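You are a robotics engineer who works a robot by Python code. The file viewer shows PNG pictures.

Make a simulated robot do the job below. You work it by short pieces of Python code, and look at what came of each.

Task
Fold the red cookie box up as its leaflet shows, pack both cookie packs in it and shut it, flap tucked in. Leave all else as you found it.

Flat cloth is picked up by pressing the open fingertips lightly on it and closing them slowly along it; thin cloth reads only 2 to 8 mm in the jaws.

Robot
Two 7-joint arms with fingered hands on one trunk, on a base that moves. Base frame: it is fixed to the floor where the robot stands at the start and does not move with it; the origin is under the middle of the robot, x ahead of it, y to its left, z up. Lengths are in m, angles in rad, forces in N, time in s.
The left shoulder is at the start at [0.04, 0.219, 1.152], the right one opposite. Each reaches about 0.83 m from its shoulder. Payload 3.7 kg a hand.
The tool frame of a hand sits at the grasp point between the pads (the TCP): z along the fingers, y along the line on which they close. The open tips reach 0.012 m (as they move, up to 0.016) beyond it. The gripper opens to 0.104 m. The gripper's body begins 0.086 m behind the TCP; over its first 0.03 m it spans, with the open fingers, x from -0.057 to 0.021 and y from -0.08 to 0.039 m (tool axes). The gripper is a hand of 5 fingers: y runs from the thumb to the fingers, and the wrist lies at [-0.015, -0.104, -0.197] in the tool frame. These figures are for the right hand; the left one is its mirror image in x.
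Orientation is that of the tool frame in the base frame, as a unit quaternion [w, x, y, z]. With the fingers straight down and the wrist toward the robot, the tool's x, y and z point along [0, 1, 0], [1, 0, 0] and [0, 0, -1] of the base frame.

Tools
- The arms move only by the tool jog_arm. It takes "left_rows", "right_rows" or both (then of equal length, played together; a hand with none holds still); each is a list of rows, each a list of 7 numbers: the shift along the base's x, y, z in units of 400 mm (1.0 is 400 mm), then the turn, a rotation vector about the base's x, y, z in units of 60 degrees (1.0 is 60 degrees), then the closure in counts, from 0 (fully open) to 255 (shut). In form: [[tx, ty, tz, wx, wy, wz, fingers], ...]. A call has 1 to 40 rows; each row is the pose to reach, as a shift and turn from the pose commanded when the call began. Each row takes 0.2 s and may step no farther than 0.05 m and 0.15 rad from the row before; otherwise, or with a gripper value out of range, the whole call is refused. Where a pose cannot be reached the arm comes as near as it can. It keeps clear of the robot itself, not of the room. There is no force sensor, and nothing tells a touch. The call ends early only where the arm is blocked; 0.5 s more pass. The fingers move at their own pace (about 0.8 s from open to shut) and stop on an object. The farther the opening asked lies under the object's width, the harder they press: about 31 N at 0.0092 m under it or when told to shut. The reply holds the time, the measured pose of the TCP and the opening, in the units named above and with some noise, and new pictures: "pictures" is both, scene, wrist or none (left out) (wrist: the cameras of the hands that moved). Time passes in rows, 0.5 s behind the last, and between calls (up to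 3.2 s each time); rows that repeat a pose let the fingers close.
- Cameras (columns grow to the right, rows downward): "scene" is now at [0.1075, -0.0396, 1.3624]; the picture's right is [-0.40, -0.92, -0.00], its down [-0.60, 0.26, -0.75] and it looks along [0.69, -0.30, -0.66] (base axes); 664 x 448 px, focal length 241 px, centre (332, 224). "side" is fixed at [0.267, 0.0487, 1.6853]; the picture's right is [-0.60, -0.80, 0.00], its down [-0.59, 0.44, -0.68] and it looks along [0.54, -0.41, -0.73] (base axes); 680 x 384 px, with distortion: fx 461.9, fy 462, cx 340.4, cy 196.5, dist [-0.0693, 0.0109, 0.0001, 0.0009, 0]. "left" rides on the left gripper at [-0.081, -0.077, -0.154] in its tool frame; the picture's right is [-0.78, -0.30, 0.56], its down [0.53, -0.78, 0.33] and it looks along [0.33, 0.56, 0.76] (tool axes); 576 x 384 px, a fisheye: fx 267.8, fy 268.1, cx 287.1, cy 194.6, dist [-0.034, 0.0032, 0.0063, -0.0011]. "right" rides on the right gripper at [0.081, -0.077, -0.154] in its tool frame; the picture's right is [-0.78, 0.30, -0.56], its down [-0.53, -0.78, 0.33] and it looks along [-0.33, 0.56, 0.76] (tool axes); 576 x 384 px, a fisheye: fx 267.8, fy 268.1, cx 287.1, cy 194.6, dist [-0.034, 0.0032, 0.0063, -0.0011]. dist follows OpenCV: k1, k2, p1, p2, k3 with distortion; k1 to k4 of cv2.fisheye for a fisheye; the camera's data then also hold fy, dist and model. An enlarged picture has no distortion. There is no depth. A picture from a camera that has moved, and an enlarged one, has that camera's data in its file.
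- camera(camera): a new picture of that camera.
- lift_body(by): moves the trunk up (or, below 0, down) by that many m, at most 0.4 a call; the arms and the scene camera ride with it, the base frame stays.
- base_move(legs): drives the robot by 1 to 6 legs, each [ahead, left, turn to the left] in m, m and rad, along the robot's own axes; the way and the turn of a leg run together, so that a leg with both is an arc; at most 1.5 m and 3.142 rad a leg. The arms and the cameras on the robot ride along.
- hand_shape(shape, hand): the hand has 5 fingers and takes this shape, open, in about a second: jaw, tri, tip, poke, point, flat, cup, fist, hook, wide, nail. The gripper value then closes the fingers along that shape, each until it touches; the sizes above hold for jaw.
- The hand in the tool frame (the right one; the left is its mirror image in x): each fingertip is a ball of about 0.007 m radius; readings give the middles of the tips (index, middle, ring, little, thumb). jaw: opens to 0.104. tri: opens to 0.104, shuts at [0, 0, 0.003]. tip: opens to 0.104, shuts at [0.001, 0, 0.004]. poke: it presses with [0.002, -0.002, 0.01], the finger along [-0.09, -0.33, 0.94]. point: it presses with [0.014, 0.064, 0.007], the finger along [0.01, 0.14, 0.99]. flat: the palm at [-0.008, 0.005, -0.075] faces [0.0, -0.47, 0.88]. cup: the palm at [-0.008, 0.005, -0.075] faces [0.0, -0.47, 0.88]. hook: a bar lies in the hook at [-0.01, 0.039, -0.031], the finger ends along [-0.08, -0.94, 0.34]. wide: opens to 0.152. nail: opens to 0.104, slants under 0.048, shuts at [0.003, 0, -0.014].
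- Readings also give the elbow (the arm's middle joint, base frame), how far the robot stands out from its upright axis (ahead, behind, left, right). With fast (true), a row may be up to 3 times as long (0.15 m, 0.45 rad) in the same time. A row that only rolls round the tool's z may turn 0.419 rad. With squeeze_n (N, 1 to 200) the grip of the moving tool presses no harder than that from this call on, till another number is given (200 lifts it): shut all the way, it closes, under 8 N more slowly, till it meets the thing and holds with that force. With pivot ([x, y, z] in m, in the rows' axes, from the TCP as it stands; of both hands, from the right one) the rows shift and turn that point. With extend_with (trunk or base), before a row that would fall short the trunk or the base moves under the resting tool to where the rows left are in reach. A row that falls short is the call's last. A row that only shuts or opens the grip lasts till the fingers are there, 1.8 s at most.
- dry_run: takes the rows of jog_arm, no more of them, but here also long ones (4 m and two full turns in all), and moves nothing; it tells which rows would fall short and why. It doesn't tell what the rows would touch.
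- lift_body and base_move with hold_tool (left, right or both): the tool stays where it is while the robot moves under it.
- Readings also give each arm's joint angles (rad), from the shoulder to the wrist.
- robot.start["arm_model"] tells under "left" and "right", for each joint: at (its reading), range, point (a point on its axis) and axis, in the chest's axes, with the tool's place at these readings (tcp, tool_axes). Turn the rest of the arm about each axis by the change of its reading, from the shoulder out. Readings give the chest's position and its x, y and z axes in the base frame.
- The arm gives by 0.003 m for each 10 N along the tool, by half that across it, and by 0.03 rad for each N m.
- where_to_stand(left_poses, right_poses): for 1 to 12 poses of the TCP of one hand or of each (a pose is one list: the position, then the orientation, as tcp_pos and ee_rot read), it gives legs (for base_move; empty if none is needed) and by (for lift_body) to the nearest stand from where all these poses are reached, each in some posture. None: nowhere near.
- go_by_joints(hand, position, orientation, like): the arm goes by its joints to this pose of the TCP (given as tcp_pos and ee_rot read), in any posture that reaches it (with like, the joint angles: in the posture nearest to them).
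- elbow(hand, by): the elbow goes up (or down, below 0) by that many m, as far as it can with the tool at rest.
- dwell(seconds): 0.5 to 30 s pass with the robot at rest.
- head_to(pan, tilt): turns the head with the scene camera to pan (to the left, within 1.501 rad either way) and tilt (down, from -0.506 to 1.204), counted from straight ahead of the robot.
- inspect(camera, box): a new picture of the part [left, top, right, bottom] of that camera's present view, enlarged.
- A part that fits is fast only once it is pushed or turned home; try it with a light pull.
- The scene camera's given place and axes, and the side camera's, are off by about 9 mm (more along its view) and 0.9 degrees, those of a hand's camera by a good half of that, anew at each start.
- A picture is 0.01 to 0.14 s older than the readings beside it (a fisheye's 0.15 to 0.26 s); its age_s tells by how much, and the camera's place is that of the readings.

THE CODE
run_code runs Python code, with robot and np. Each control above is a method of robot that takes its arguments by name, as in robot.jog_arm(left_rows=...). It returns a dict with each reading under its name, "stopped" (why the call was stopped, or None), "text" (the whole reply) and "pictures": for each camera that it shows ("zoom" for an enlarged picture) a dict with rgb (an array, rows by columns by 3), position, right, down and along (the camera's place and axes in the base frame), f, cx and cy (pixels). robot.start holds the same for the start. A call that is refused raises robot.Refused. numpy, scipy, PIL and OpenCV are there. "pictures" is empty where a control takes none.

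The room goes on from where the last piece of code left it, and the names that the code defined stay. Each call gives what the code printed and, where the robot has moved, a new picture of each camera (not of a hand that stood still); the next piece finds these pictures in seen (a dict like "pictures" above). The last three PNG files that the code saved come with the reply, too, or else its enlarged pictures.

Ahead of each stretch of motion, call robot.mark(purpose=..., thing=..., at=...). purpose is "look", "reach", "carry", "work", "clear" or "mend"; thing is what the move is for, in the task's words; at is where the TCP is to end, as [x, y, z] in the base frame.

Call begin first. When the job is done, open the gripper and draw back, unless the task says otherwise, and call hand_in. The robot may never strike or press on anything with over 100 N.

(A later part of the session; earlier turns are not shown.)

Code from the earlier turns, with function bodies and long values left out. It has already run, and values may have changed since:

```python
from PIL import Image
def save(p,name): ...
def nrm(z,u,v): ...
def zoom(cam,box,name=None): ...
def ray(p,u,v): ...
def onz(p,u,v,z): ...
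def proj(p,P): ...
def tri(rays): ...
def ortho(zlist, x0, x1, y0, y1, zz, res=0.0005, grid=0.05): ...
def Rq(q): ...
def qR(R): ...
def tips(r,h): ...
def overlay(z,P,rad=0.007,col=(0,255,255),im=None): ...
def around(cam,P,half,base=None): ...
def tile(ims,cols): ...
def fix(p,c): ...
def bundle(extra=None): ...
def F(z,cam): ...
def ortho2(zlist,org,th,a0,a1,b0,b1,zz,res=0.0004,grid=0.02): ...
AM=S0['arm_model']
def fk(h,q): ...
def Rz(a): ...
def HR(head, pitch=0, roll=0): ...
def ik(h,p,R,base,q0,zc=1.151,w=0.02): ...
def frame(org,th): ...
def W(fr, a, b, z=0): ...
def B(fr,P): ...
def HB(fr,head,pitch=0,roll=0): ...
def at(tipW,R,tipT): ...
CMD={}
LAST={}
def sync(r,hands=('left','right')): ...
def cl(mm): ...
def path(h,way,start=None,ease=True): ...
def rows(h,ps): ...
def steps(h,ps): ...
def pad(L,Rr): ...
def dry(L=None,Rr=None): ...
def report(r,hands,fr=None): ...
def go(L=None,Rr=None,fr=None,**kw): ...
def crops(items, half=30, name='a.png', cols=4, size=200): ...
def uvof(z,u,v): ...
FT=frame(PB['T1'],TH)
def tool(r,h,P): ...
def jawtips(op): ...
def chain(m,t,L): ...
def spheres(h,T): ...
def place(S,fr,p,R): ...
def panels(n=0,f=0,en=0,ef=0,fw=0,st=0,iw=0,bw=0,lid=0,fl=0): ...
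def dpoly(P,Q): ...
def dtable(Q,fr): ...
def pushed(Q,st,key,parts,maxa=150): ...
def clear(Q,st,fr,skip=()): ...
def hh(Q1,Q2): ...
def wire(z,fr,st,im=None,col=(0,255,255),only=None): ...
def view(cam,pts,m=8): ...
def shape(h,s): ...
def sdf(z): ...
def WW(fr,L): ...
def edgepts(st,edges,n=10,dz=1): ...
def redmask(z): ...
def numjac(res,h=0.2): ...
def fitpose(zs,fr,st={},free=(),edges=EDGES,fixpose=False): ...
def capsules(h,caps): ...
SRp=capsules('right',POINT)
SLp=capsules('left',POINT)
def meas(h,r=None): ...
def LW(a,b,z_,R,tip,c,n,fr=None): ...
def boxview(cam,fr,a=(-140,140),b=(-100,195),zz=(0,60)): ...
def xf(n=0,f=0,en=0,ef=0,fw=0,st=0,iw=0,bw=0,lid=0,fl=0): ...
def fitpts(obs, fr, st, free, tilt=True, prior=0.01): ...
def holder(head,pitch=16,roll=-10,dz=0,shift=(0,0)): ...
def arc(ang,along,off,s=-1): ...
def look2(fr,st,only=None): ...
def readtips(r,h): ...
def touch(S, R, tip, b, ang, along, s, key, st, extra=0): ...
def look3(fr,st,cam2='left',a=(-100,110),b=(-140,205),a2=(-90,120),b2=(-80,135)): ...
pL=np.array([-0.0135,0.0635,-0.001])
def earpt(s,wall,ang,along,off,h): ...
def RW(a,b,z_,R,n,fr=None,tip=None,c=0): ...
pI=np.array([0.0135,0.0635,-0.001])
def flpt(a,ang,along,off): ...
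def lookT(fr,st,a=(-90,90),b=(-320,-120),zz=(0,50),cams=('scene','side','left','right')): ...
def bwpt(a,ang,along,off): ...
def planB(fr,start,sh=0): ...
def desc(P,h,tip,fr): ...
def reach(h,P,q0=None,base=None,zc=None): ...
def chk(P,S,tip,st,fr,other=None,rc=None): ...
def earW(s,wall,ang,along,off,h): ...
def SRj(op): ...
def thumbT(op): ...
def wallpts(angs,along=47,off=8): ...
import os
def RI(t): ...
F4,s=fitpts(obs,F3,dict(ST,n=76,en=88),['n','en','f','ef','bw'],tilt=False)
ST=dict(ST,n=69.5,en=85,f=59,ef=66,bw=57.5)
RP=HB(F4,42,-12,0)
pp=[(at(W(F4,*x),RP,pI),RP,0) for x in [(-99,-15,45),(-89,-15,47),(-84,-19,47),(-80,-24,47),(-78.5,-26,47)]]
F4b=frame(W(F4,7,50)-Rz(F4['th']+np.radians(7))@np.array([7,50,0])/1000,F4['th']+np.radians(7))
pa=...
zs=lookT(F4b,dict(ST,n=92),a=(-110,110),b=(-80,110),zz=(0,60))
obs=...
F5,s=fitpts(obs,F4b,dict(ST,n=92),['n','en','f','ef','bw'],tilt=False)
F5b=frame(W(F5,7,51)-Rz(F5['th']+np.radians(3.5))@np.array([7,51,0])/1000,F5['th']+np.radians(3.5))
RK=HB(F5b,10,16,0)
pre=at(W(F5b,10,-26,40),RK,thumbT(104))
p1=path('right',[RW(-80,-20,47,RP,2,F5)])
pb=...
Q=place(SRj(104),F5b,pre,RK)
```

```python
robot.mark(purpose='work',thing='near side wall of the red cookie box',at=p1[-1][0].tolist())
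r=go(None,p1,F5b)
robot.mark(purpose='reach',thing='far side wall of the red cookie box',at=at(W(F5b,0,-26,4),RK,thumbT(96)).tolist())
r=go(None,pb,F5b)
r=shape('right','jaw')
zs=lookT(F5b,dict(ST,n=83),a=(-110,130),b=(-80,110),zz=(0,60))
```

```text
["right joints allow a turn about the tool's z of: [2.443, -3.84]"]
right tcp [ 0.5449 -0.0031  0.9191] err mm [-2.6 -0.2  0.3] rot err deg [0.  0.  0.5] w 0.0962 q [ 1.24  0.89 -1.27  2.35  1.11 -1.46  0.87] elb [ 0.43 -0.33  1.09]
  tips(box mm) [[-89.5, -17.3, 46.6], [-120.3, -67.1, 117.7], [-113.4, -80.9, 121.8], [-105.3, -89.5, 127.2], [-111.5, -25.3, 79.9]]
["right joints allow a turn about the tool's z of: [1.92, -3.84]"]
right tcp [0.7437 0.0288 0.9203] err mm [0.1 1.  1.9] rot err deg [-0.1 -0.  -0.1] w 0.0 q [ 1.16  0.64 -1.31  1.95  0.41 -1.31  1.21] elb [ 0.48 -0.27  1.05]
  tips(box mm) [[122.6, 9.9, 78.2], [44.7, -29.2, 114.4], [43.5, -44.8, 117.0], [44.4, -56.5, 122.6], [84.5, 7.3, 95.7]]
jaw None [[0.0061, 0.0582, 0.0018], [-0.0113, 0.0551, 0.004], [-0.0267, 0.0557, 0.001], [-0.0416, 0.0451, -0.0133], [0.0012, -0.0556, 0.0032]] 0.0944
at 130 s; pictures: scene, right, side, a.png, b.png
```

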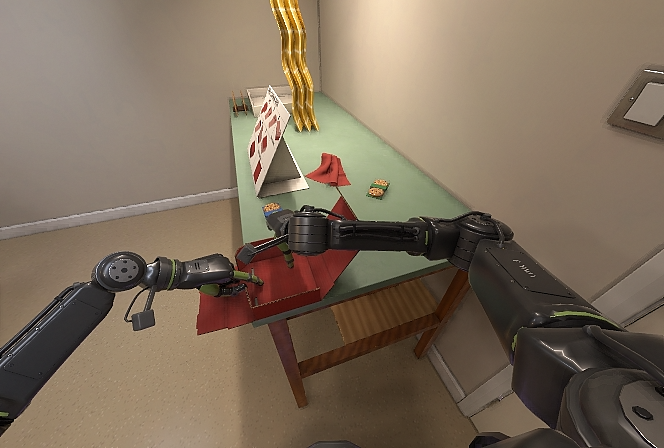

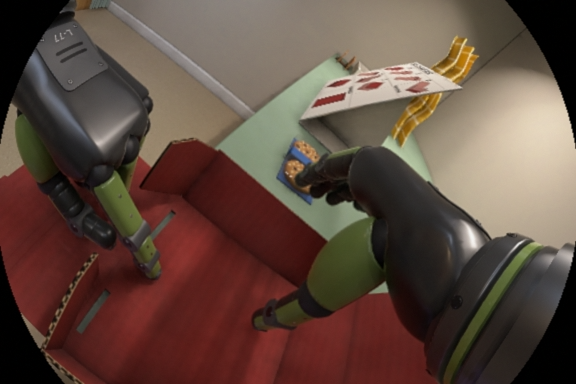

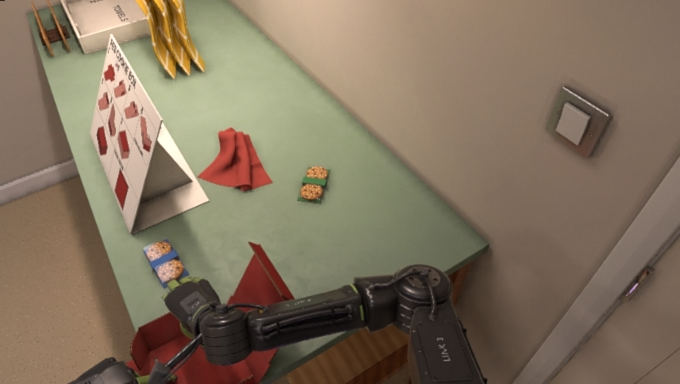

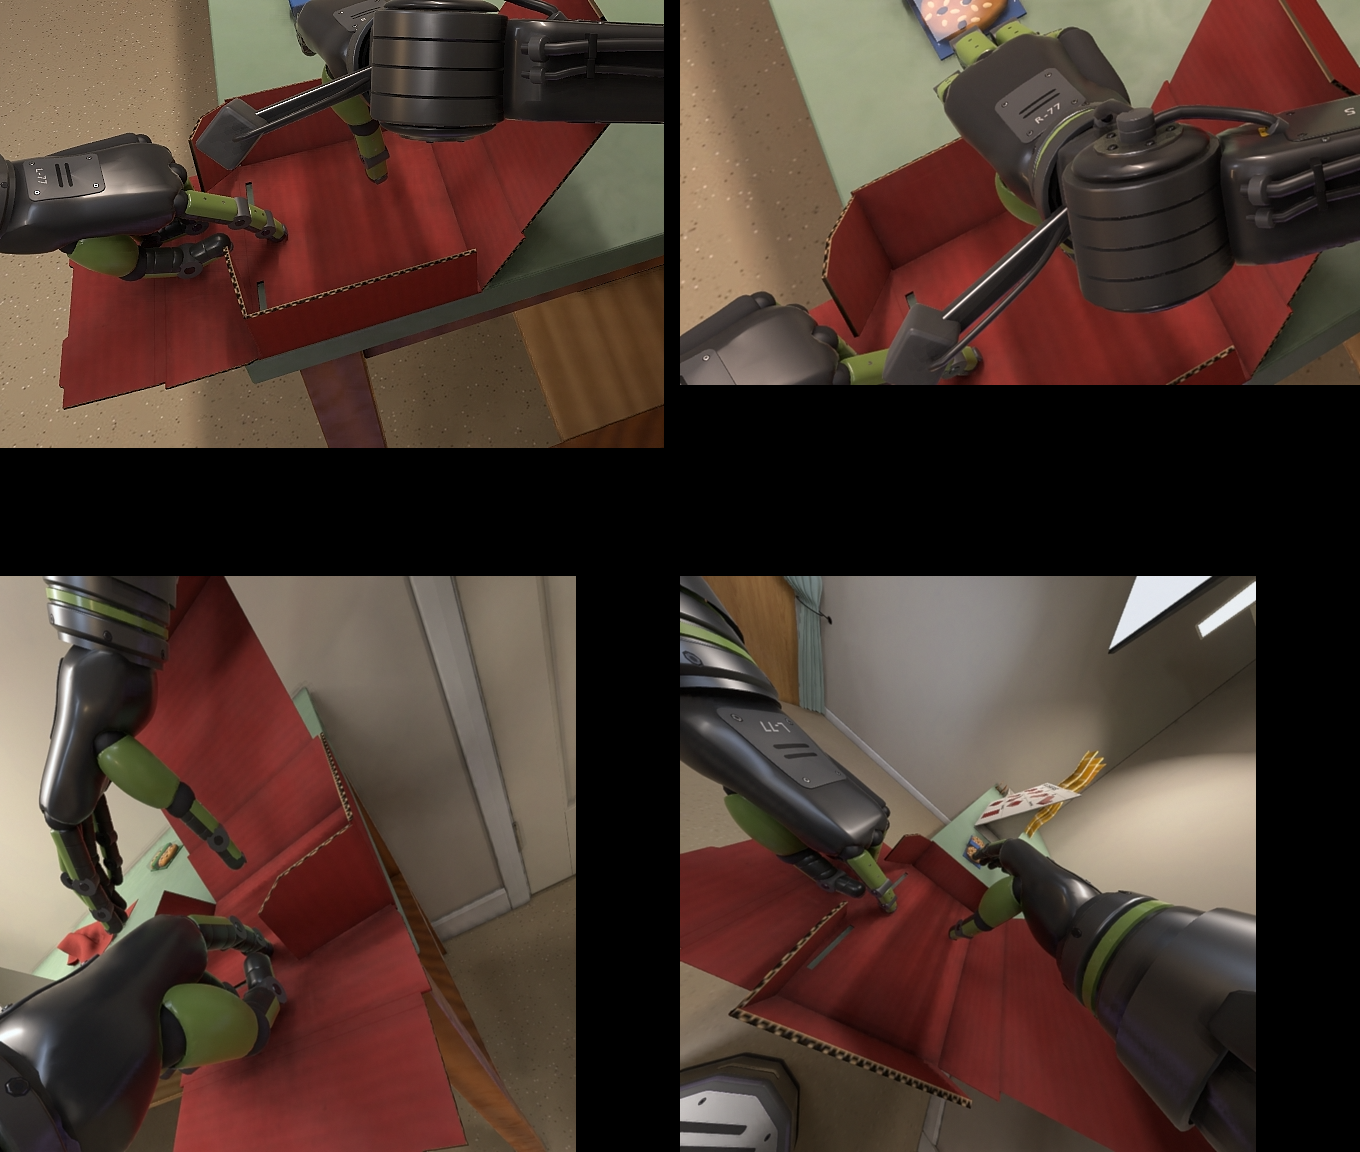

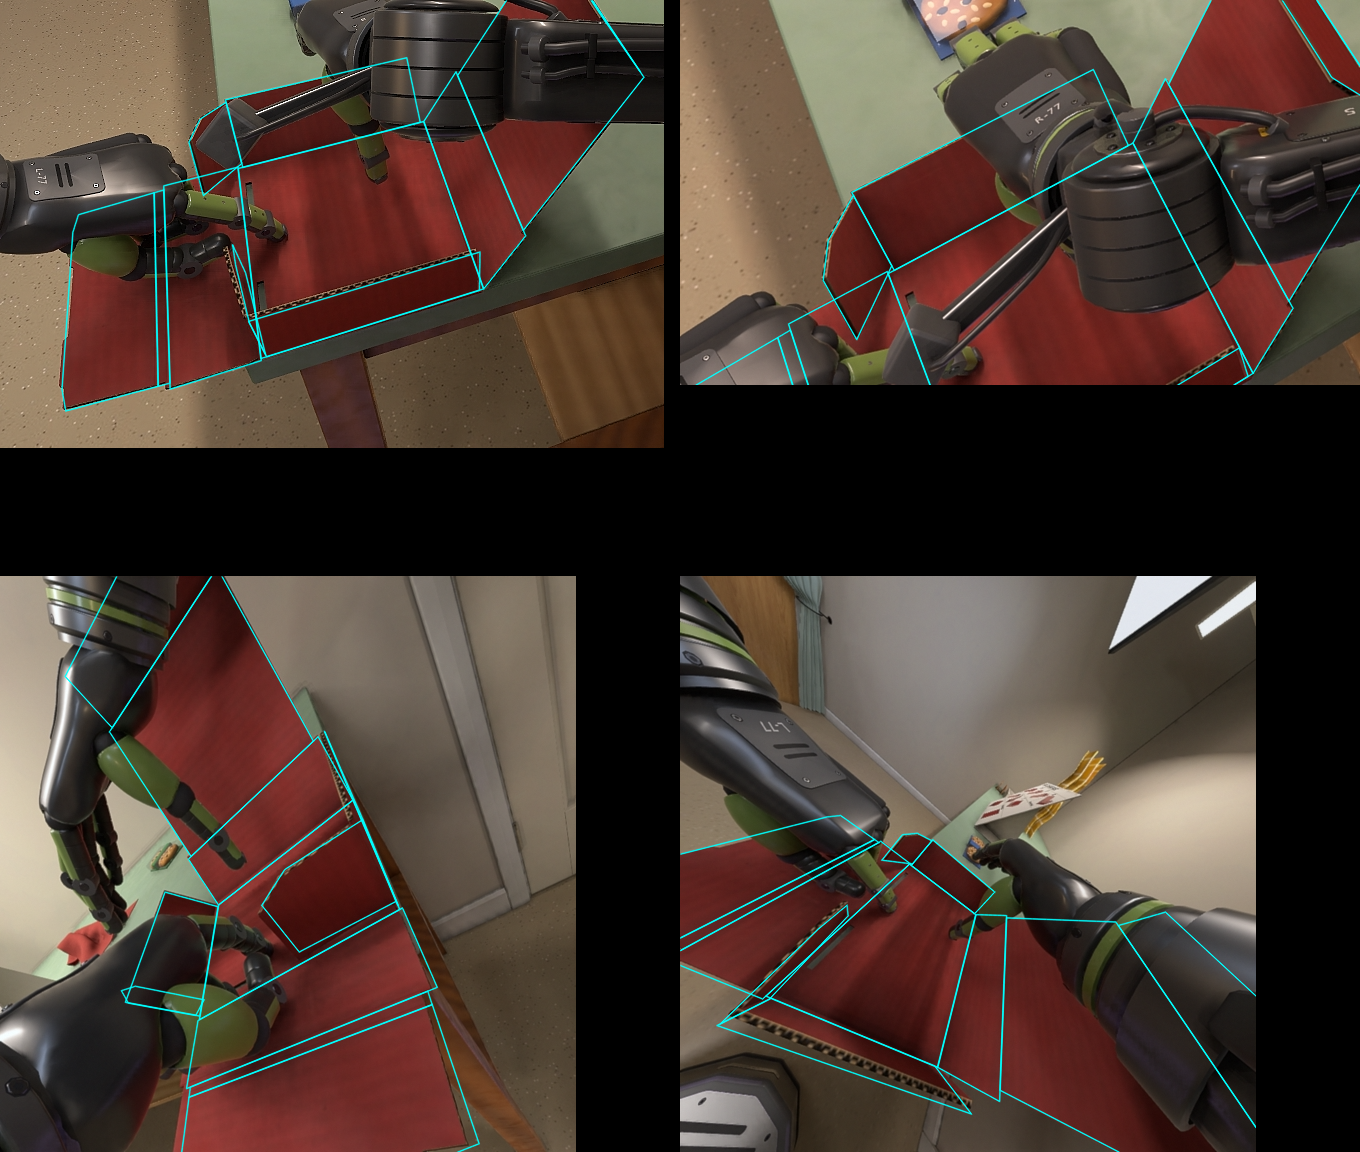

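```python
obs=[(zs['scene'],(245,317),'n',(-137,70)),(zs['scene'],(475,251),'n',(-137,-72)),(zs['scene'],(165,389),'fw',(-83,128.5)),(zs['scene'],(226,101),'f',(137,70)),
(zs['side'],(174,192),'f',(137,70)),(zs['side'],(177,336),'ef',(84.8,130)),(zs['side'],(488,80),'bw',(81.5,-131)),(zs['side'],(553,348),'n',(-137,-72)),
(zs['left'],(350,244),'n',(-137,70)),(zs['left'],(294,382),'en',(-84.8,130,0)),(zs['left'],(431,414),'fw',(-83,128.5)),
(zs['right'],(51,439),'n',(-137,70)),(zs['right'],(291,528),'n',(-137,-72))]
F6,s=fitpts(obs,F5b,dict(ST,n=85),['n','en','f','ef','bw'],tilt=False)
ST=dict(ST,n=85,en=84,f=59,ef=66.5,bw=57)
for a_,b_ in((-81.5,-75),(-81.5,73.5),(81.5,73.5),(81.5,-75)): print((a_,b_),np.round(B(FT,W(F6,a_,b_))[:2],1))
def SLj(op): return spheres('left',jawtips(op))
def jtL(op): 
    T=jawtips(op).copy(); T[:,0]*=-1; return T
def pinchL(fr,fing,thumb,head=-84,a0=-4,roll=0):
    """left jaw pose from the (b,z) of the middle fingertip and of the thumb tip"""
    d=np.array(fing,float)-thumb; D=np.hypot(*d); pt=np.degrees(np.arctan2(d[1],-d[0]))
    op=np.clip((D-15)/103.5*104,0,104); R=HB(fr,head,pt+np.degrees(1.7/D),roll)
    T=jtL(op); mid=(T[1]+T[4])/2; mid[0]=0
    m=(np.array(fing,float)+thumb)/2
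    return at(W(fr,a0,m[0],m[1]),R,mid/1000),R,cl(op)
def opn(c): return 104*(1-c/255)
keys=[((172,-22),(207,-83)),((168,10),(203,-51)),((150,50),(185,-11)),((112,78),(147,17)),((72,88),(107,27)),((49,96),(83.5,37)),((36,82),(83.5,36)),((32,69),(83.5,36)),((33,56),(83.5,36)),((37.4,45),(83.5,36)),((45,36.6),(83.5,35)),((51,31),(83.5,32)),((58.3,28),(83.5,29))]
RK=HB(F6,10,16,0)
QK=place(SRj(86),F6,at(W(F6,-2,-25,10),RK,thumbT(86)),RK)
for head in (-90,-80,-70):
    P=[pinchL(F6,f_,t_,head) for f_,t_ in keys]
    rc=reach('left',P)
    print(head)
    for (f_,t_),x,c in zip(keys,P,rc):
        Q=place(SLj(opn(x[2])),F6,x[0],x[1]); print('  ',f_,round(opn(x[2])),hh(Q,QK),round(dtable(Q,F6).min()),round(c[0],1),np.round(c[1],2),np.round(c[2],2))
print(AM['left']['range'])
```

```text
shift [ 0.5  0.6 -0. ] rot [ 0.   0.  -0.7] yaw -4.9 table frame [ 81.3 -82.8] {'n': 85.1, 'en': 85.6, 'f': 60.0, 'ef': 66.8, 'bw': 56.4} res [0.4 0.9 1.7 2.2 1.5 0.8 0.8 1.  1.8 3.  1.1 2.5 1.4]
(-81.5, -75) [  -0.9 -157. ]
(-81.5, 73.5) [ 0.5 -8.5]
(81.5, 73.5) [163.5 -10.1]
(81.5, -75) [ 162.1 -158.6]
-90
   (172, -22) 56 (183, 2, 0) 82 2.7 [ 0.9   0.22 -0.46  0.15  2.14 -1.86 -2.08] [0.48 0.41 0.98]
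   (168, 10) 56 (171, 0, 7) 79 0.0 [ 0.77  0.3  -0.42  0.54  2.19 -1.76 -1.86] [0.45 0.43 0.95]
   (150, 50) 56 (135, 0, 7) 77 0.0 [ 0.7   0.34 -0.39  0.83  2.22 -1.63 -1.69] [0.44 0.44 0.94]
   (112, 78) 56 (95, 0, 7) 58 0.0 [ 0.66  0.32 -0.4   1.01  2.21 -1.51 -1.58] [0.43 0.44 0.93]
   (72, 88) 56 (70, 2, 5) 28 0.0 [ 0.65  0.27 -0.43  1.09  2.17 -1.42 -1.54] [0.43 0.42 0.92]
   (49, 96) 54 (46, 2, 5) 29 0.0 [ 0.66  0.24 -0.45  1.13  2.15 -1.36 -1.5 ] [0.43 0.41 0.92]
   (36, 82) 51 (30, 2, 5) 28 0.0 [ 0.73  0.31 -0.57  1.27  1.96 -1.28 -1.31] [0.44 0.43 0.94]
   (32, 69) 46 (25, 2, 5) 28 0.0 [ 0.81  0.33 -0.66  1.33  1.82 -1.26 -1.16] [0.46 0.44 0.96]
   (33, 56) 40 (21, 2, 5) 28 0.0 [ 0.89  0.34 -0.76  1.37  1.69 -1.28 -1.02] [0.47 0.44 0.98]
   (37.4, 45) 32 (20, 3, 5) 28 0.0 [ 0.97  0.32 -0.85  1.38  1.57 -1.33 -0.9 ] [0.49 0.43 0.99]
   (45, 36.6) 24 (24, 3, 5) 27 0.0 [ 1.03  0.3  -0.92  1.38  1.49 -1.38 -0.82] [0.5  0.42 1.01]
   (51, 31) 18 (26, 2, 5) 24 0.0 [ 1.05  0.29 -0.95  1.38  1.45 -1.4  -0.8 ] [0.5  0.42 1.01]
   (58.3, 28) 10 (31, 5, 5) 21 0.0 [ 1.04  0.3  -0.94  1.38  1.46 -1.4  -0.81] [0.5  0.42 1.01]
-80
   (172, -22) 56 (185, 0, 4) 82 0.1 [ 0.6   0.35 -0.38  0.71  2.24 -1.57 -1.89] [0.41 0.44 0.92]
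   (168, 10) 56 (171, 0, 7) 79 0.0 [ 0.56  0.38 -0.37  0.9   2.26 -1.49 -1.77] [0.4  0.46 0.91]
   (150, 50) 56 (135, 0, 7) 77 0.0 [ 0.53  0.41 -0.36  1.1   2.25 -1.38 -1.64] [0.39 0.46 0.91]
   (112, 78) 56 (96, 0, 7) 58 0.0 [ 0.52  0.39 -0.39  1.25  2.22 -1.27 -1.55] [0.39 0.46 0.91]
   (72, 88) 56 (70, 0, 7) 28 0.0 [ 0.53  0.34 -0.43  1.31  2.17 -1.17 -1.5 ] [0.4  0.44 0.9 ]
   (49, 96) 54 (49, 1, 5) 29 0.0 [ 0.53  0.31 -0.46  1.35  2.14 -1.12 -1.46] [0.4  0.43 0.9 ]
   (36, 82) 51 (34, 2, 5) 28 0.0 [ 0.64  0.39 -0.6   1.47  1.91 -1.04 -1.2 ] [0.42 0.46 0.93]
   (32, 69) 46 (29, 2, 5) 28 0.0 [ 0.75  0.42 -0.71  1.51  1.75 -1.04 -0.99] [0.44 0.46 0.95]
   (33, 56) 40 (25, 2, 5) 28 0.0 [ 0.85  0.42 -0.8   1.53  1.6  -1.1  -0.82] [0.46 0.46 0.97]
   (37.4, 45) 32 (25, 2, 5) 28 0.0 [ 0.95  0.39 -0.89  1.52  1.48 -1.18 -0.68] [0.48 0.45 0.99]
   (45, 36.6) 24 (28, 2, 5) 27 0.0 [ 1.02  0.36 -0.96  1.5   1.41 -1.27 -0.6 ] [0.49 0.44 1.01]
   (51, 31) 18 (29, 1, 5) 24 0.0 [ 1.05  0.35 -0.99  1.48  1.39 -1.3  -0.58] [0.5  0.44 1.01]
   (58.3, 28) 10 (33, 1, 5) 21 0.0 [ 1.04  0.36 -0.99  1.48  1.39 -1.29 -0.59] [0.5  0.44 1.01]
-70
   (172, -22) 56 (184, 0, 4) 82 0.0 [ 0.41  0.37 -0.28  1.    2.24 -1.34 -1.83] [0.37 0.45 0.89]
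   (168, 10) 56 (171, 0, 7) 78 0.0 [ 0.39  0.41 -0.27  1.14  2.23 -1.27 -1.73] [0.36 0.46 0.89]
   (150, 50) 56 (135, 0, 7) 77 0.0 [ 0.38  0.43 -0.29  1.32  2.21 -1.17 -1.6 ] [0.35 0.47 0.89]
   (112, 78) 56 (96, 0, 7) 57 0.0 [ 0.39  0.4  -0.33  1.44  2.16 -1.05 -1.51] [0.36 0.46 0.89]
   (72, 88) 56 (68, 0, 7) 28 0.0 [ 0.4   0.36 -0.39  1.5   2.1  -0.96 -1.46] [0.36 0.45 0.89]
   (49, 96) 54 (50, 0, 5) 29 0.0 [ 0.41  0.34 -0.43  1.54  2.05 -0.9  -1.41] [0.37 0.44 0.89]
   (36, 82) 51 (36, 1, 5) 28 0.0 [ 0.55  0.43 -0.59  1.64  1.76 -0.83 -1.03] [0.39 0.47 0.91]
   (32, 69) 46 (32, 1, 5) 28 0.0 [ 0.66  0.46 -0.69  1.67  1.54 -0.89 -0.77] [0.42 0.47 0.94]
   (33, 56) 40 (27, 1, 5) 28 0.0 [ 0.78  0.45 -0.78  1.67  1.39 -1.   -0.58] [0.44 0.47 0.96]
   (37.4, 45) 32 (28, 1, 5) 28 0.0 [ 0.88  0.41 -0.86  1.64  1.3  -1.14 -0.45] [0.47 0.46 0.98]
   (45, 36.6) 24 (30, 1, 5) 27 0.0 [ 0.96  0.37 -0.92  1.6   1.25 -1.25 -0.38] [0.48 0.45 0.99]
   (51, 31) 18 (25, 7, 7) 24 0.0 [ 0.99  0.35 -0.95  1.57  1.23 -1.29 -0.36] [0.49 0.44 1.  ]
   (58.3, 28) 10 (28, 7, 7) 21 0.0 [ 0.98  0.37 -0.94  1.57  1.24 -1.28 -0.38] [0.49 0.44 1.  ]
[[-1.15192, 2.96706], [-0.40143, 2.56563], [-2.56563, 2.56563], [0.03491, 2.51327], [-2.86234, 2.86234], [-2.00713, 2.00713], [-3.00197, 3.00197]]
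at 130 s; pictures: none, as the robot has not moved
```

```python
def RT(a,b,z_,op,n,fr,R=None):
    R=RK if R is None else R
    return (at(W(fr,a,b,z_),R,thumbT(op)),R,cl(op),n)
ph=path('right',[RT(11,-25,15,104,3,F6),RT(5,-25,13,94,2,F6),RT(-2,-25,11,94,2,F6),RT(-2,-25,1,94,2,F6)])
for p,R,c in ph: print(np.round(B(F6,p+jawtips(opn(c))[[0,4]]@R.T/1000)).tolist(),round(opn(c),1))
robot.mark(purpose='work',thing='far side wall and base of the red cookie box',at=ph[-1][0].tolist())
r=go(None,ph,F6)
print(r['right_fingertips'])
zs=lookT(F6,dict(ST,f=79),a=(-90,110),b=(-80,110),zz=(0,60))
```

```text
[[121.0, 1.0, 66.0], [10.0, -26.0, 34.0]] 104.0
[[122.0, 1.0, 54.0], [11.0, -25.0, 23.0]] 104.0
[[122.0, 1.0, 46.0], [11.0, -25.0, 15.0]] 104.0
[[115.0, -0.0, 44.0], [9.0, -25.0, 14.0]] 99.0
[[107.0, -1.0, 42.0], [5.0, -25.0, 13.0]] 94.0
[[102.0, -1.0, 41.0], [0.0, -25.0, 12.0]] 94.0
[[100.0, -1.0, 40.0], [-2.0, -25.0, 11.0]] 94.0
[[100.0, -1.0, 34.0], [-2.0, -25.0, 6.0]] 94.0
[[100.0, -1.0, 30.0], [-2.0, -25.0, 1.0]] 94.0
["right joints allow a turn about the tool's z of: [1.92, -4.014]"]
right tcp [0.7268 0.0297 0.8878] err mm [-0.4  0.5  9.8] rot err deg [0.3 0.3 0.2] w 0.0922 q [ 1.1   0.65 -1.35  1.97  0.33 -1.31  1.27] elb [ 0.47 -0.28  1.04]
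  tips(box mm) [[98.7, -0.8, 40.5], [102.9, -17.5, 39.0], [104.9, -33.3, 43.2], [102.8, -49.7, 58.5], [-1.7, -24.4, 10.5]]
[[0.0057, 0.0534, 0.0023], [-0.0115, 0.0542, 0.004], [-0.0274, 0.0545, -0.0004], [-0.0431, 0.0539, -0.0166], [0.0001, -0.0538, 0.0032]]
at 133 s; pictures: scene, right, left, side, a.png, b.png
```

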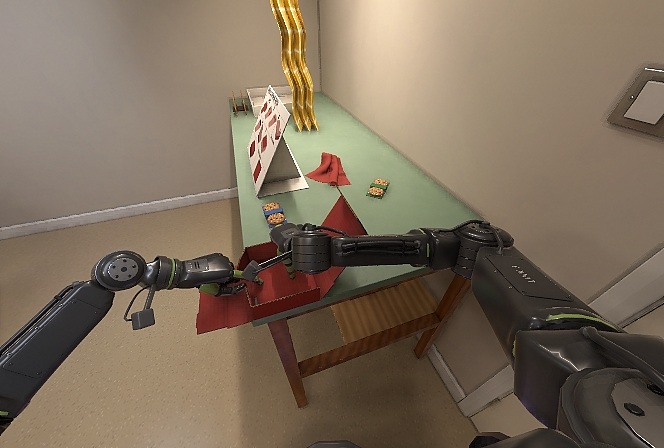

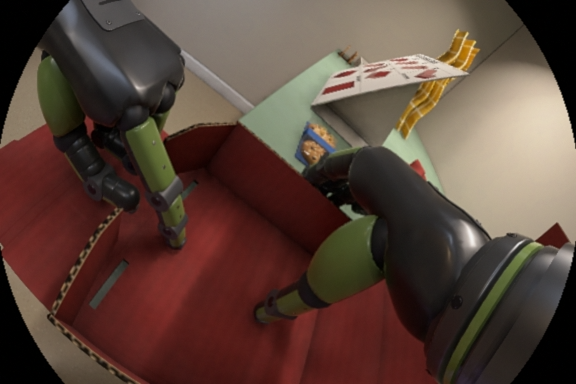

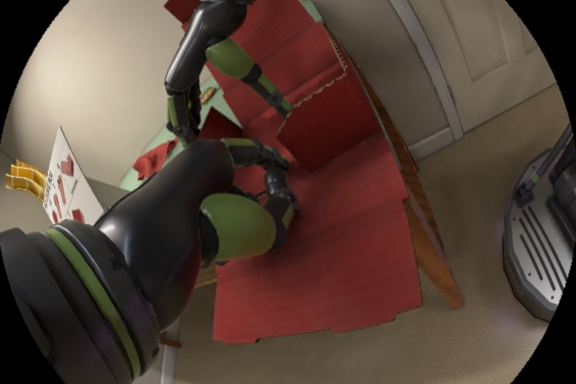

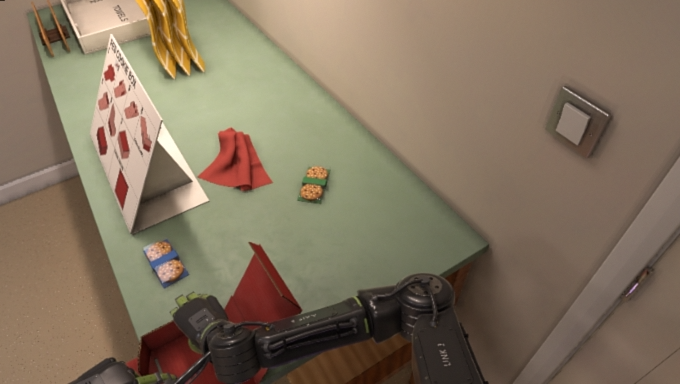

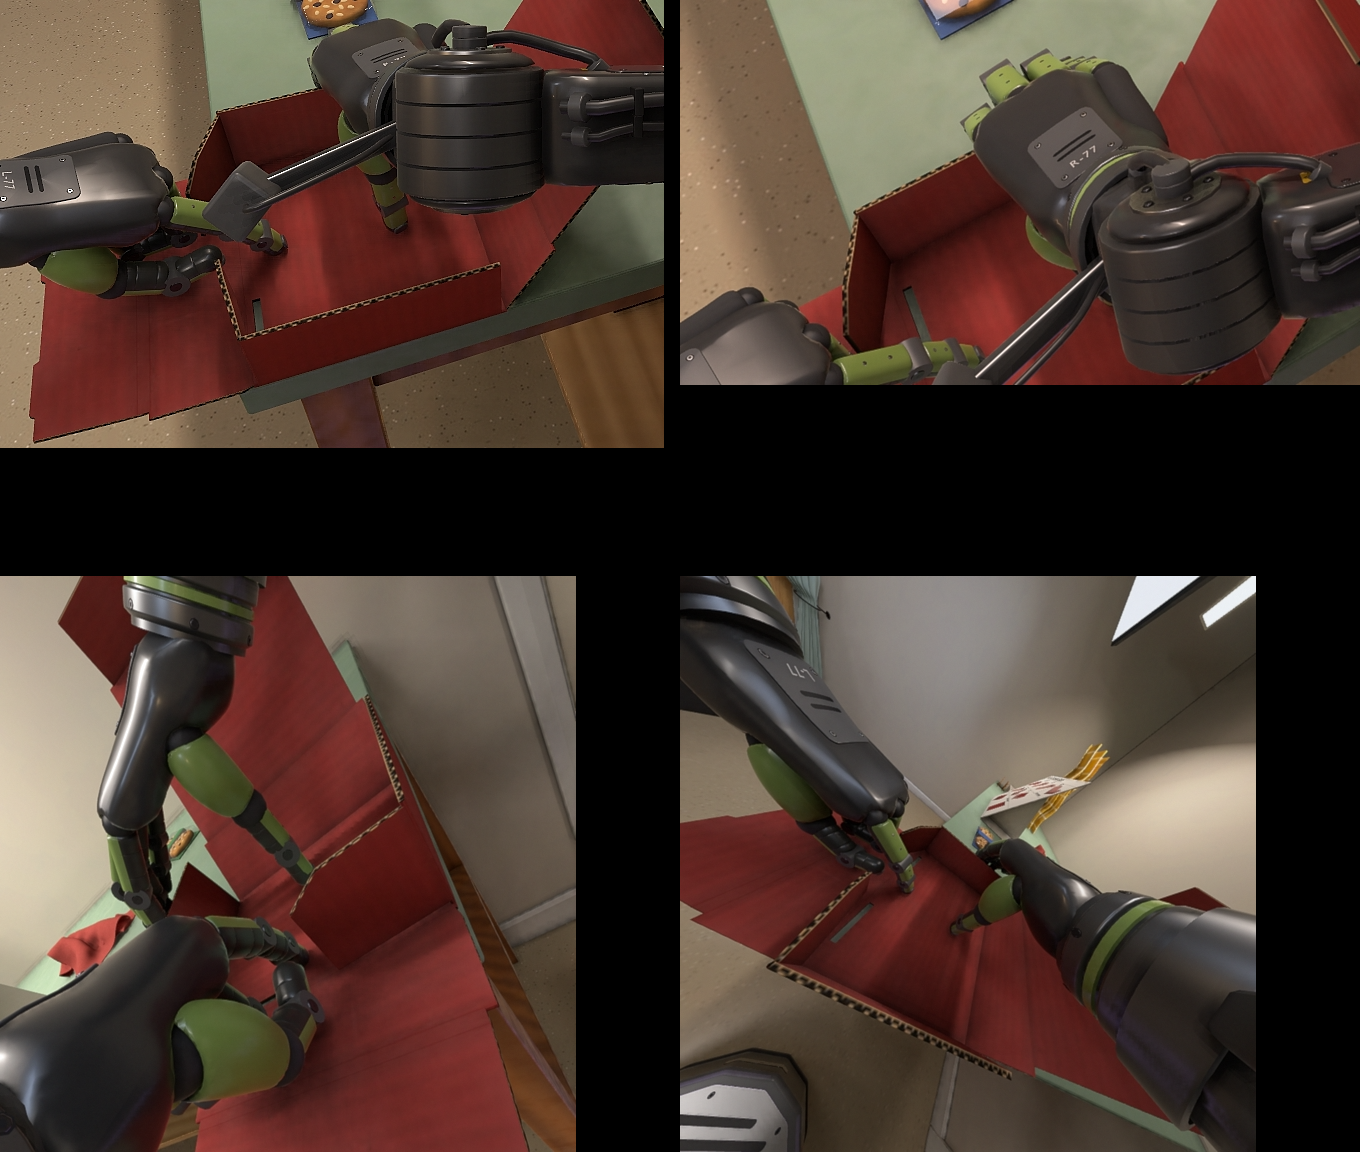

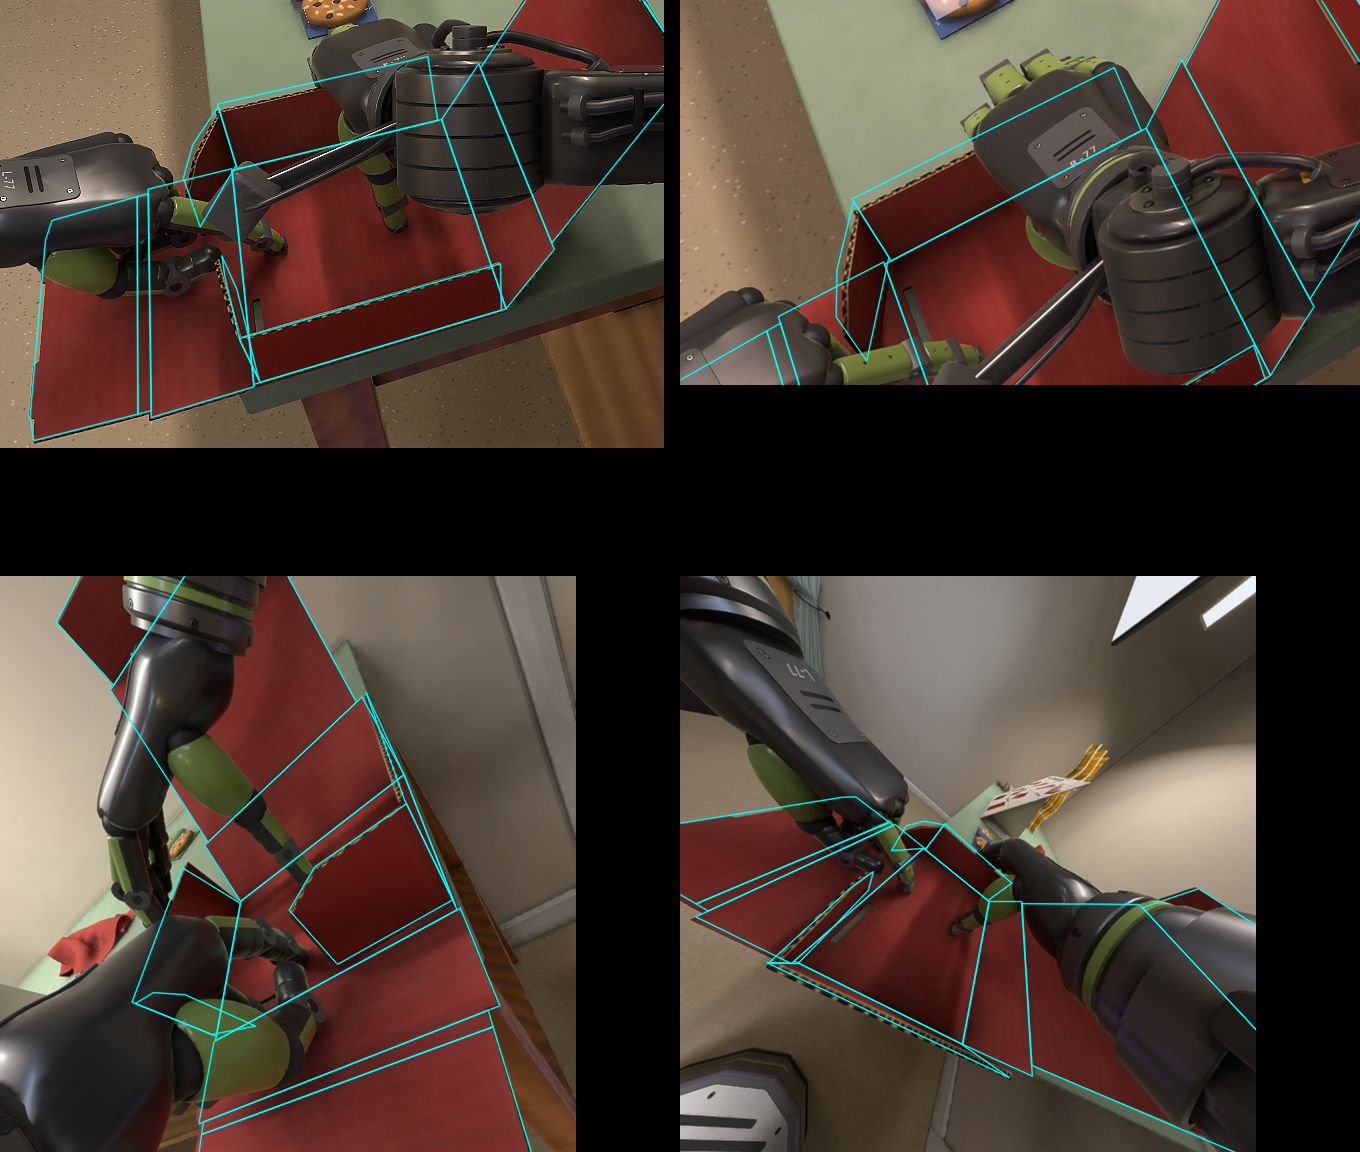

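```python
obs=[(zs['scene'],(241,338),'n',(-137,70)),(zs['scene'],(499,264),'n',(-137,-72)),(zs['scene'],(149,420),'fw',(-83,128.5)),(zs['scene'],(218,113),'f',(137,70)),
(zs['side'],(176,213),'f',(137,70)),(zs['side'],(503,62),'bw',(81.5,-131)),(zs['side'],(164,302),'ef',(135,110)),
(zs['left'],(400,224),'n',(-137,70)),(zs['left'],(335,393),'en',(-84.8,130,0)),(zs['left'],(497,432),'fw',(-83,128.5)),(zs['left'],(189,289),'f',(137,-72)),
(zs['right'],(88,391),'n',(-137,70)),(zs['right'],(331,501),'n',(-137,-72))]
f,s=fitpts(obs,F6,dict(ST,f=85,ef=72),['n','en','f','ef','bw'],tilt=False)
z=view('right',[W(F6,a,b,z_) for a in(20,100) for b in(0,100) for z_ in (0,60)]);z2=view('side',[W(F6,a,b,z_) for a in(20,100) for b in(20,100) for z_ in (0,60)])
Image.fromarray(tile([z['rgb'],wire(z,f,s),z2['rgb'],wire(z2,f,s)],2)).save('a.png'); os.remove('b.png')
```

```text
shift [ 0.8  0.3 -0. ] rot [0.  0.  0.2] yaw -4.7 table frame [ 82.1 -82.5] {'n': 84.2, 'en': 81.5, 'f': 90.3, 'ef': 63.0, 'bw': 55.4} res [1.1 0.8 1.9 0.9 0.7 2.2 4.6 1.5 0.8 0.9 4.1 1.9 1.3]
at 133 s; pictures: a.png
```

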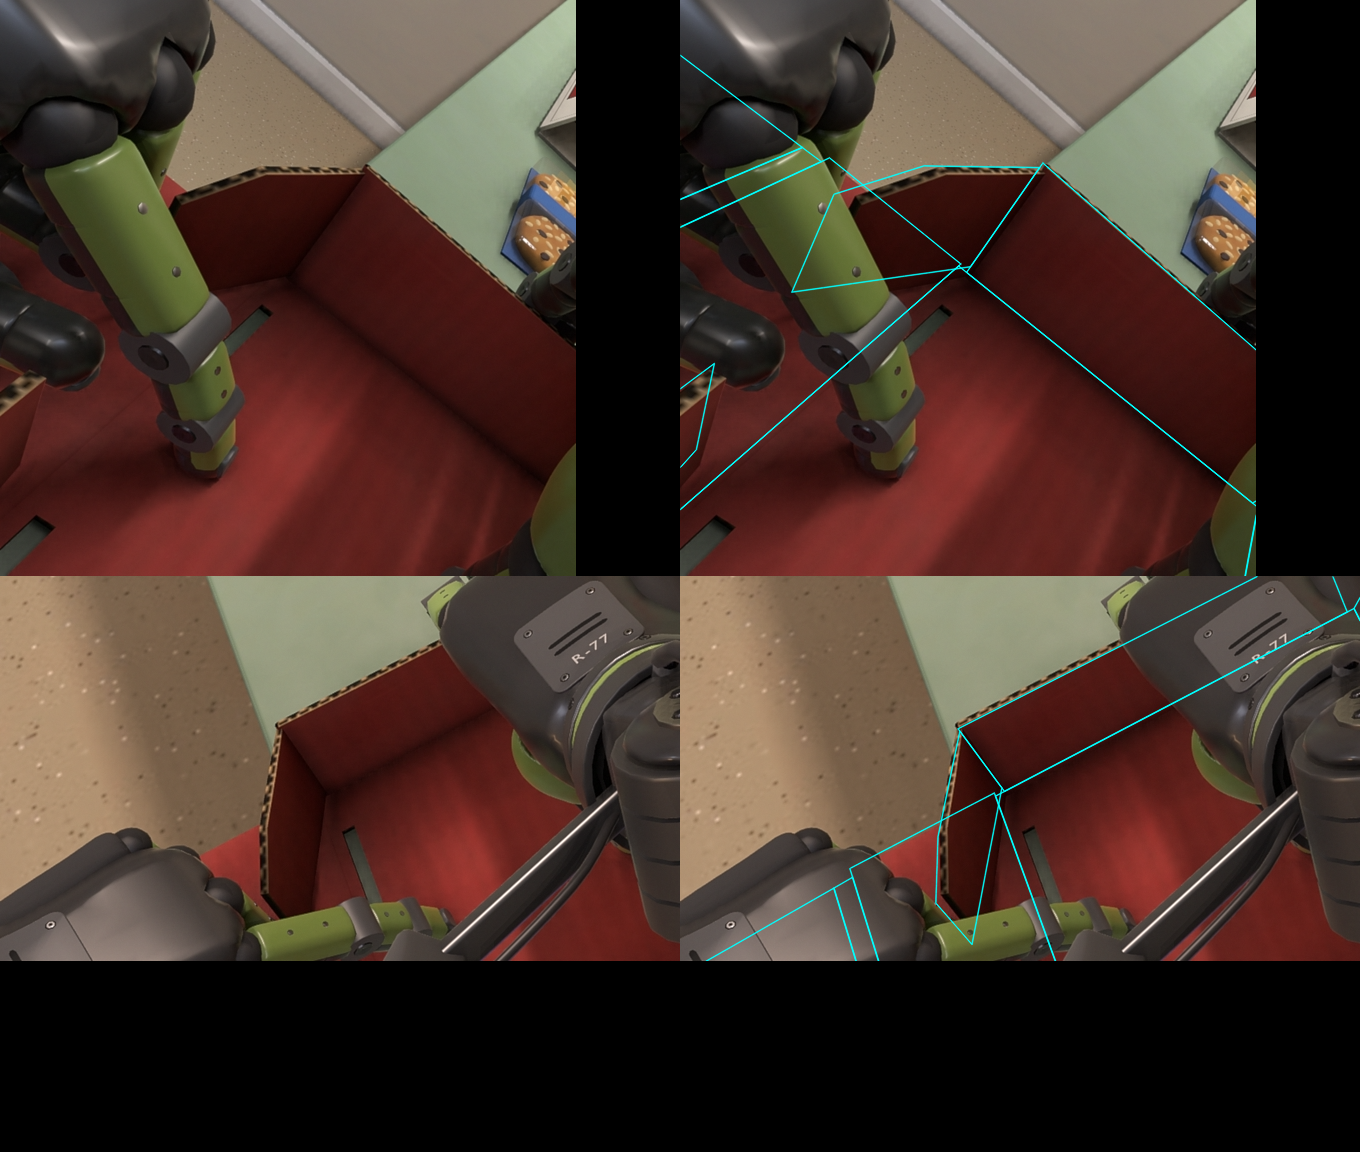

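```python
obs=[(z,(368,167),'f',(137,70)),(z,(263,169),'ef',(135,110)),(z,(176,199),'ef',(125,130)),(z2,(279,150),'f',(137,70)),(z2,(264,258),'ef',(135,110)),(z2,(265,316),'ef',(125,130))]+obs[:4]+obs[7:8]+obs[11:]
f,s=fitpts(obs,F6,dict(ST,f=88,ef=66),['n','f','ef'],tilt=False)
ST=dict(ST,f=88,ef=66)
QR=[place(SRj(93),F6,*meas('right'))]
RF=HB(F6,-76,-12,0)
pa=path('left',[LW(7,51,22,CMD['left'][1],pL,0,2,F6),LW(6,84,44,HB(F6,-80,-2,0),pL,0,3,F6),LW(22,108,40,RF,pL,0,2,F6),LW(40,100,38,RF,pL,0,1,F6)])
chk(pa,SLp,pL,ST,F6,QR,reach('left',pa))
es=[80,97,114,130,143,153]
sw=[(at(W(F6,*earpt(1,88,e,42,8,36)),RF,pL),RF,0) for e in es]
for e,x in zip(es,sw):
    Q=place(SLp,F6,x[0],x[1]); print(e,np.round(B(F6,x[0]+x[1]@pL)),clear(Q,dict(ST,ef=e),F6),hh(Q,QR[0]))
r=dry(pa+sw)
```

```text
shift [-2.3 -0.5 -0. ] rot [ 0.  0. -0.] yaw -5.0 table frame [ 79.  -83.3] {'n': 87.4, 'f': 86.2, 'ef': 67.2} res [0.9 0.9 0.8 0.7 2.  0.9 0.8 1.2 1.5 0.7 1.2 1.7 0.9]
0 [ 6 52  8] {'base': (-1, 0), 'en': (11, 4), 'ef': (3, 1), 'fw': (14, 1), 'table': (1, 0)} hh (62, 0, 4) (np.float64(0.0), [0.94, 0.52, -0.98, 1.47, 1.59, -1.08, -0.85])
1 [ 7 51 22] {'base': (13, 0), 'en': (13, 4), 'ef': (2, 1), 'table': (15, 0)} hh (62, 0, 4) (np.float64(0.0), [0.96, 0.52, -0.98, 1.48, 1.59, -1.1, -0.83])
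2 [ 7 57 33] {'ef': (8, 1)} hh (68, 0, 4) (np.float64(0.0), [1.01, 0.53, -0.99, 1.48, 1.58, -1.15, -0.79])
3 [ 6 70 41] {} hh (80, 0, 4) (np.float64(0.0), [1.08, 0.52, -1.02, 1.47, 1.57, -1.25, -0.73])
4 [ 6 84 44] {} hh (85, 5, 7) (np.float64(0.0), [1.15, 0.51, -1.05, 1.45, 1.55, -1.33, -0.69])
5 [12 98 42] {'ef': (9, 0)} hh (93, 5, 7) (np.float64(0.0), [1.21, 0.5, -1.09, 1.43, 1.5, -1.4, -0.63])
6 [ 22 108  40] {'ef': (6, 0)} hh (103, 5, 7) (np.float64(0.0), [1.24, 0.47, -1.12, 1.38, 1.47, -1.44, -0.6])
7 [ 40 100  38] {'ef': (1, 0)} hh (94, 0, 5) (np.float64(0.0), [1.26, 0.41, -1.12, 1.28, 1.47, -1.43, -0.65])
80 [43. 85. 38.] {'ef': (-2, 0)} (80, 0, 5)
97 [40. 73. 38.] {'ef': (-2, 0)} (68, 0, 5)
114 [41. 60. 38.] {'ef': (-2, 0)} (56, 0, 5)
130 [45. 49. 38.] {'ef': (-2, 0)} (46, 0, 0)
143 [51. 41. 38.] {'ef': (-2, 0)} (37, 0, 0)
153 [57. 36. 38.] {'f': (13, 1), 'ef': (-2, 0)} (30, 0, 0)
left rows 14 max step [0.02  0.114]
every row is in reach
left fingertips at the last pose, as now bent (base frame): [[0.738, 0.081, 0.898], [0.753, 0.141, 0.969], [0.767, 0.145, 0.974], [0.779, 0.146, 0.977], [0.731, 0.106, 0.931]]
at 133 s; pictures: scene, side
```

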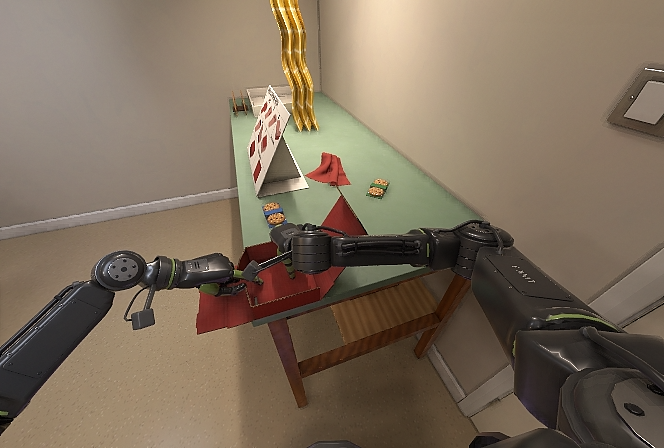

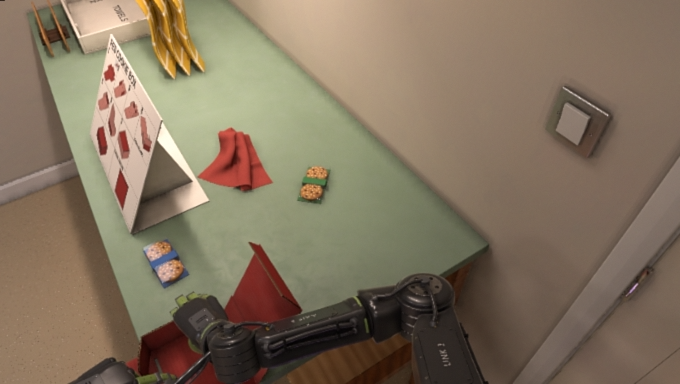

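```python
es=[80,97,114,128,139,147]
sw=[(at(W(F6,*earpt(1,88,e,42,8,36)),RF,pL),RF,0) for e in es]
robot.mark(purpose='work',thing='far ear of the red cookie box',at=sw[-1][0].tolist())
r=go(pa+sw,None,F6)
print(np.round(B(F6,tips(r,'right')),1))
zs=lookT(F6,dict(ST,ef=150),a=(-90,100),b=(-30,110),zz=(0,60))
```

```text
["left joints allow a turn about the tool's z of: [0.698, -2.967]"]
left tcp [0.7395 0.1471 0.9103] err mm [-0.2 -0.3  0.5] rot err deg [-0.  -0.  -0.1] w 0.0959 q [ 1.3   0.27 -1.15  1.18  1.44 -1.41 -0.59] elb [0.53 0.4  1.08]
  tips(box mm) [[51.6, 40.2, 37.4], [62.3, 100.5, 108.0], [75.6, 105.3, 114.5], [87.7, 107.3, 117.6], [42.5, 64.1, 71.2]]
[[ 96.9  -1.3  37.6]
 [103.7 -17.2  39.4]
 [105.6 -33.   43.6]
 [103.5 -49.4  59. ]
 [ -1.8 -24.5  11.2]]
at 136 s; pictures: scene, left, side, a.png, b.png
```

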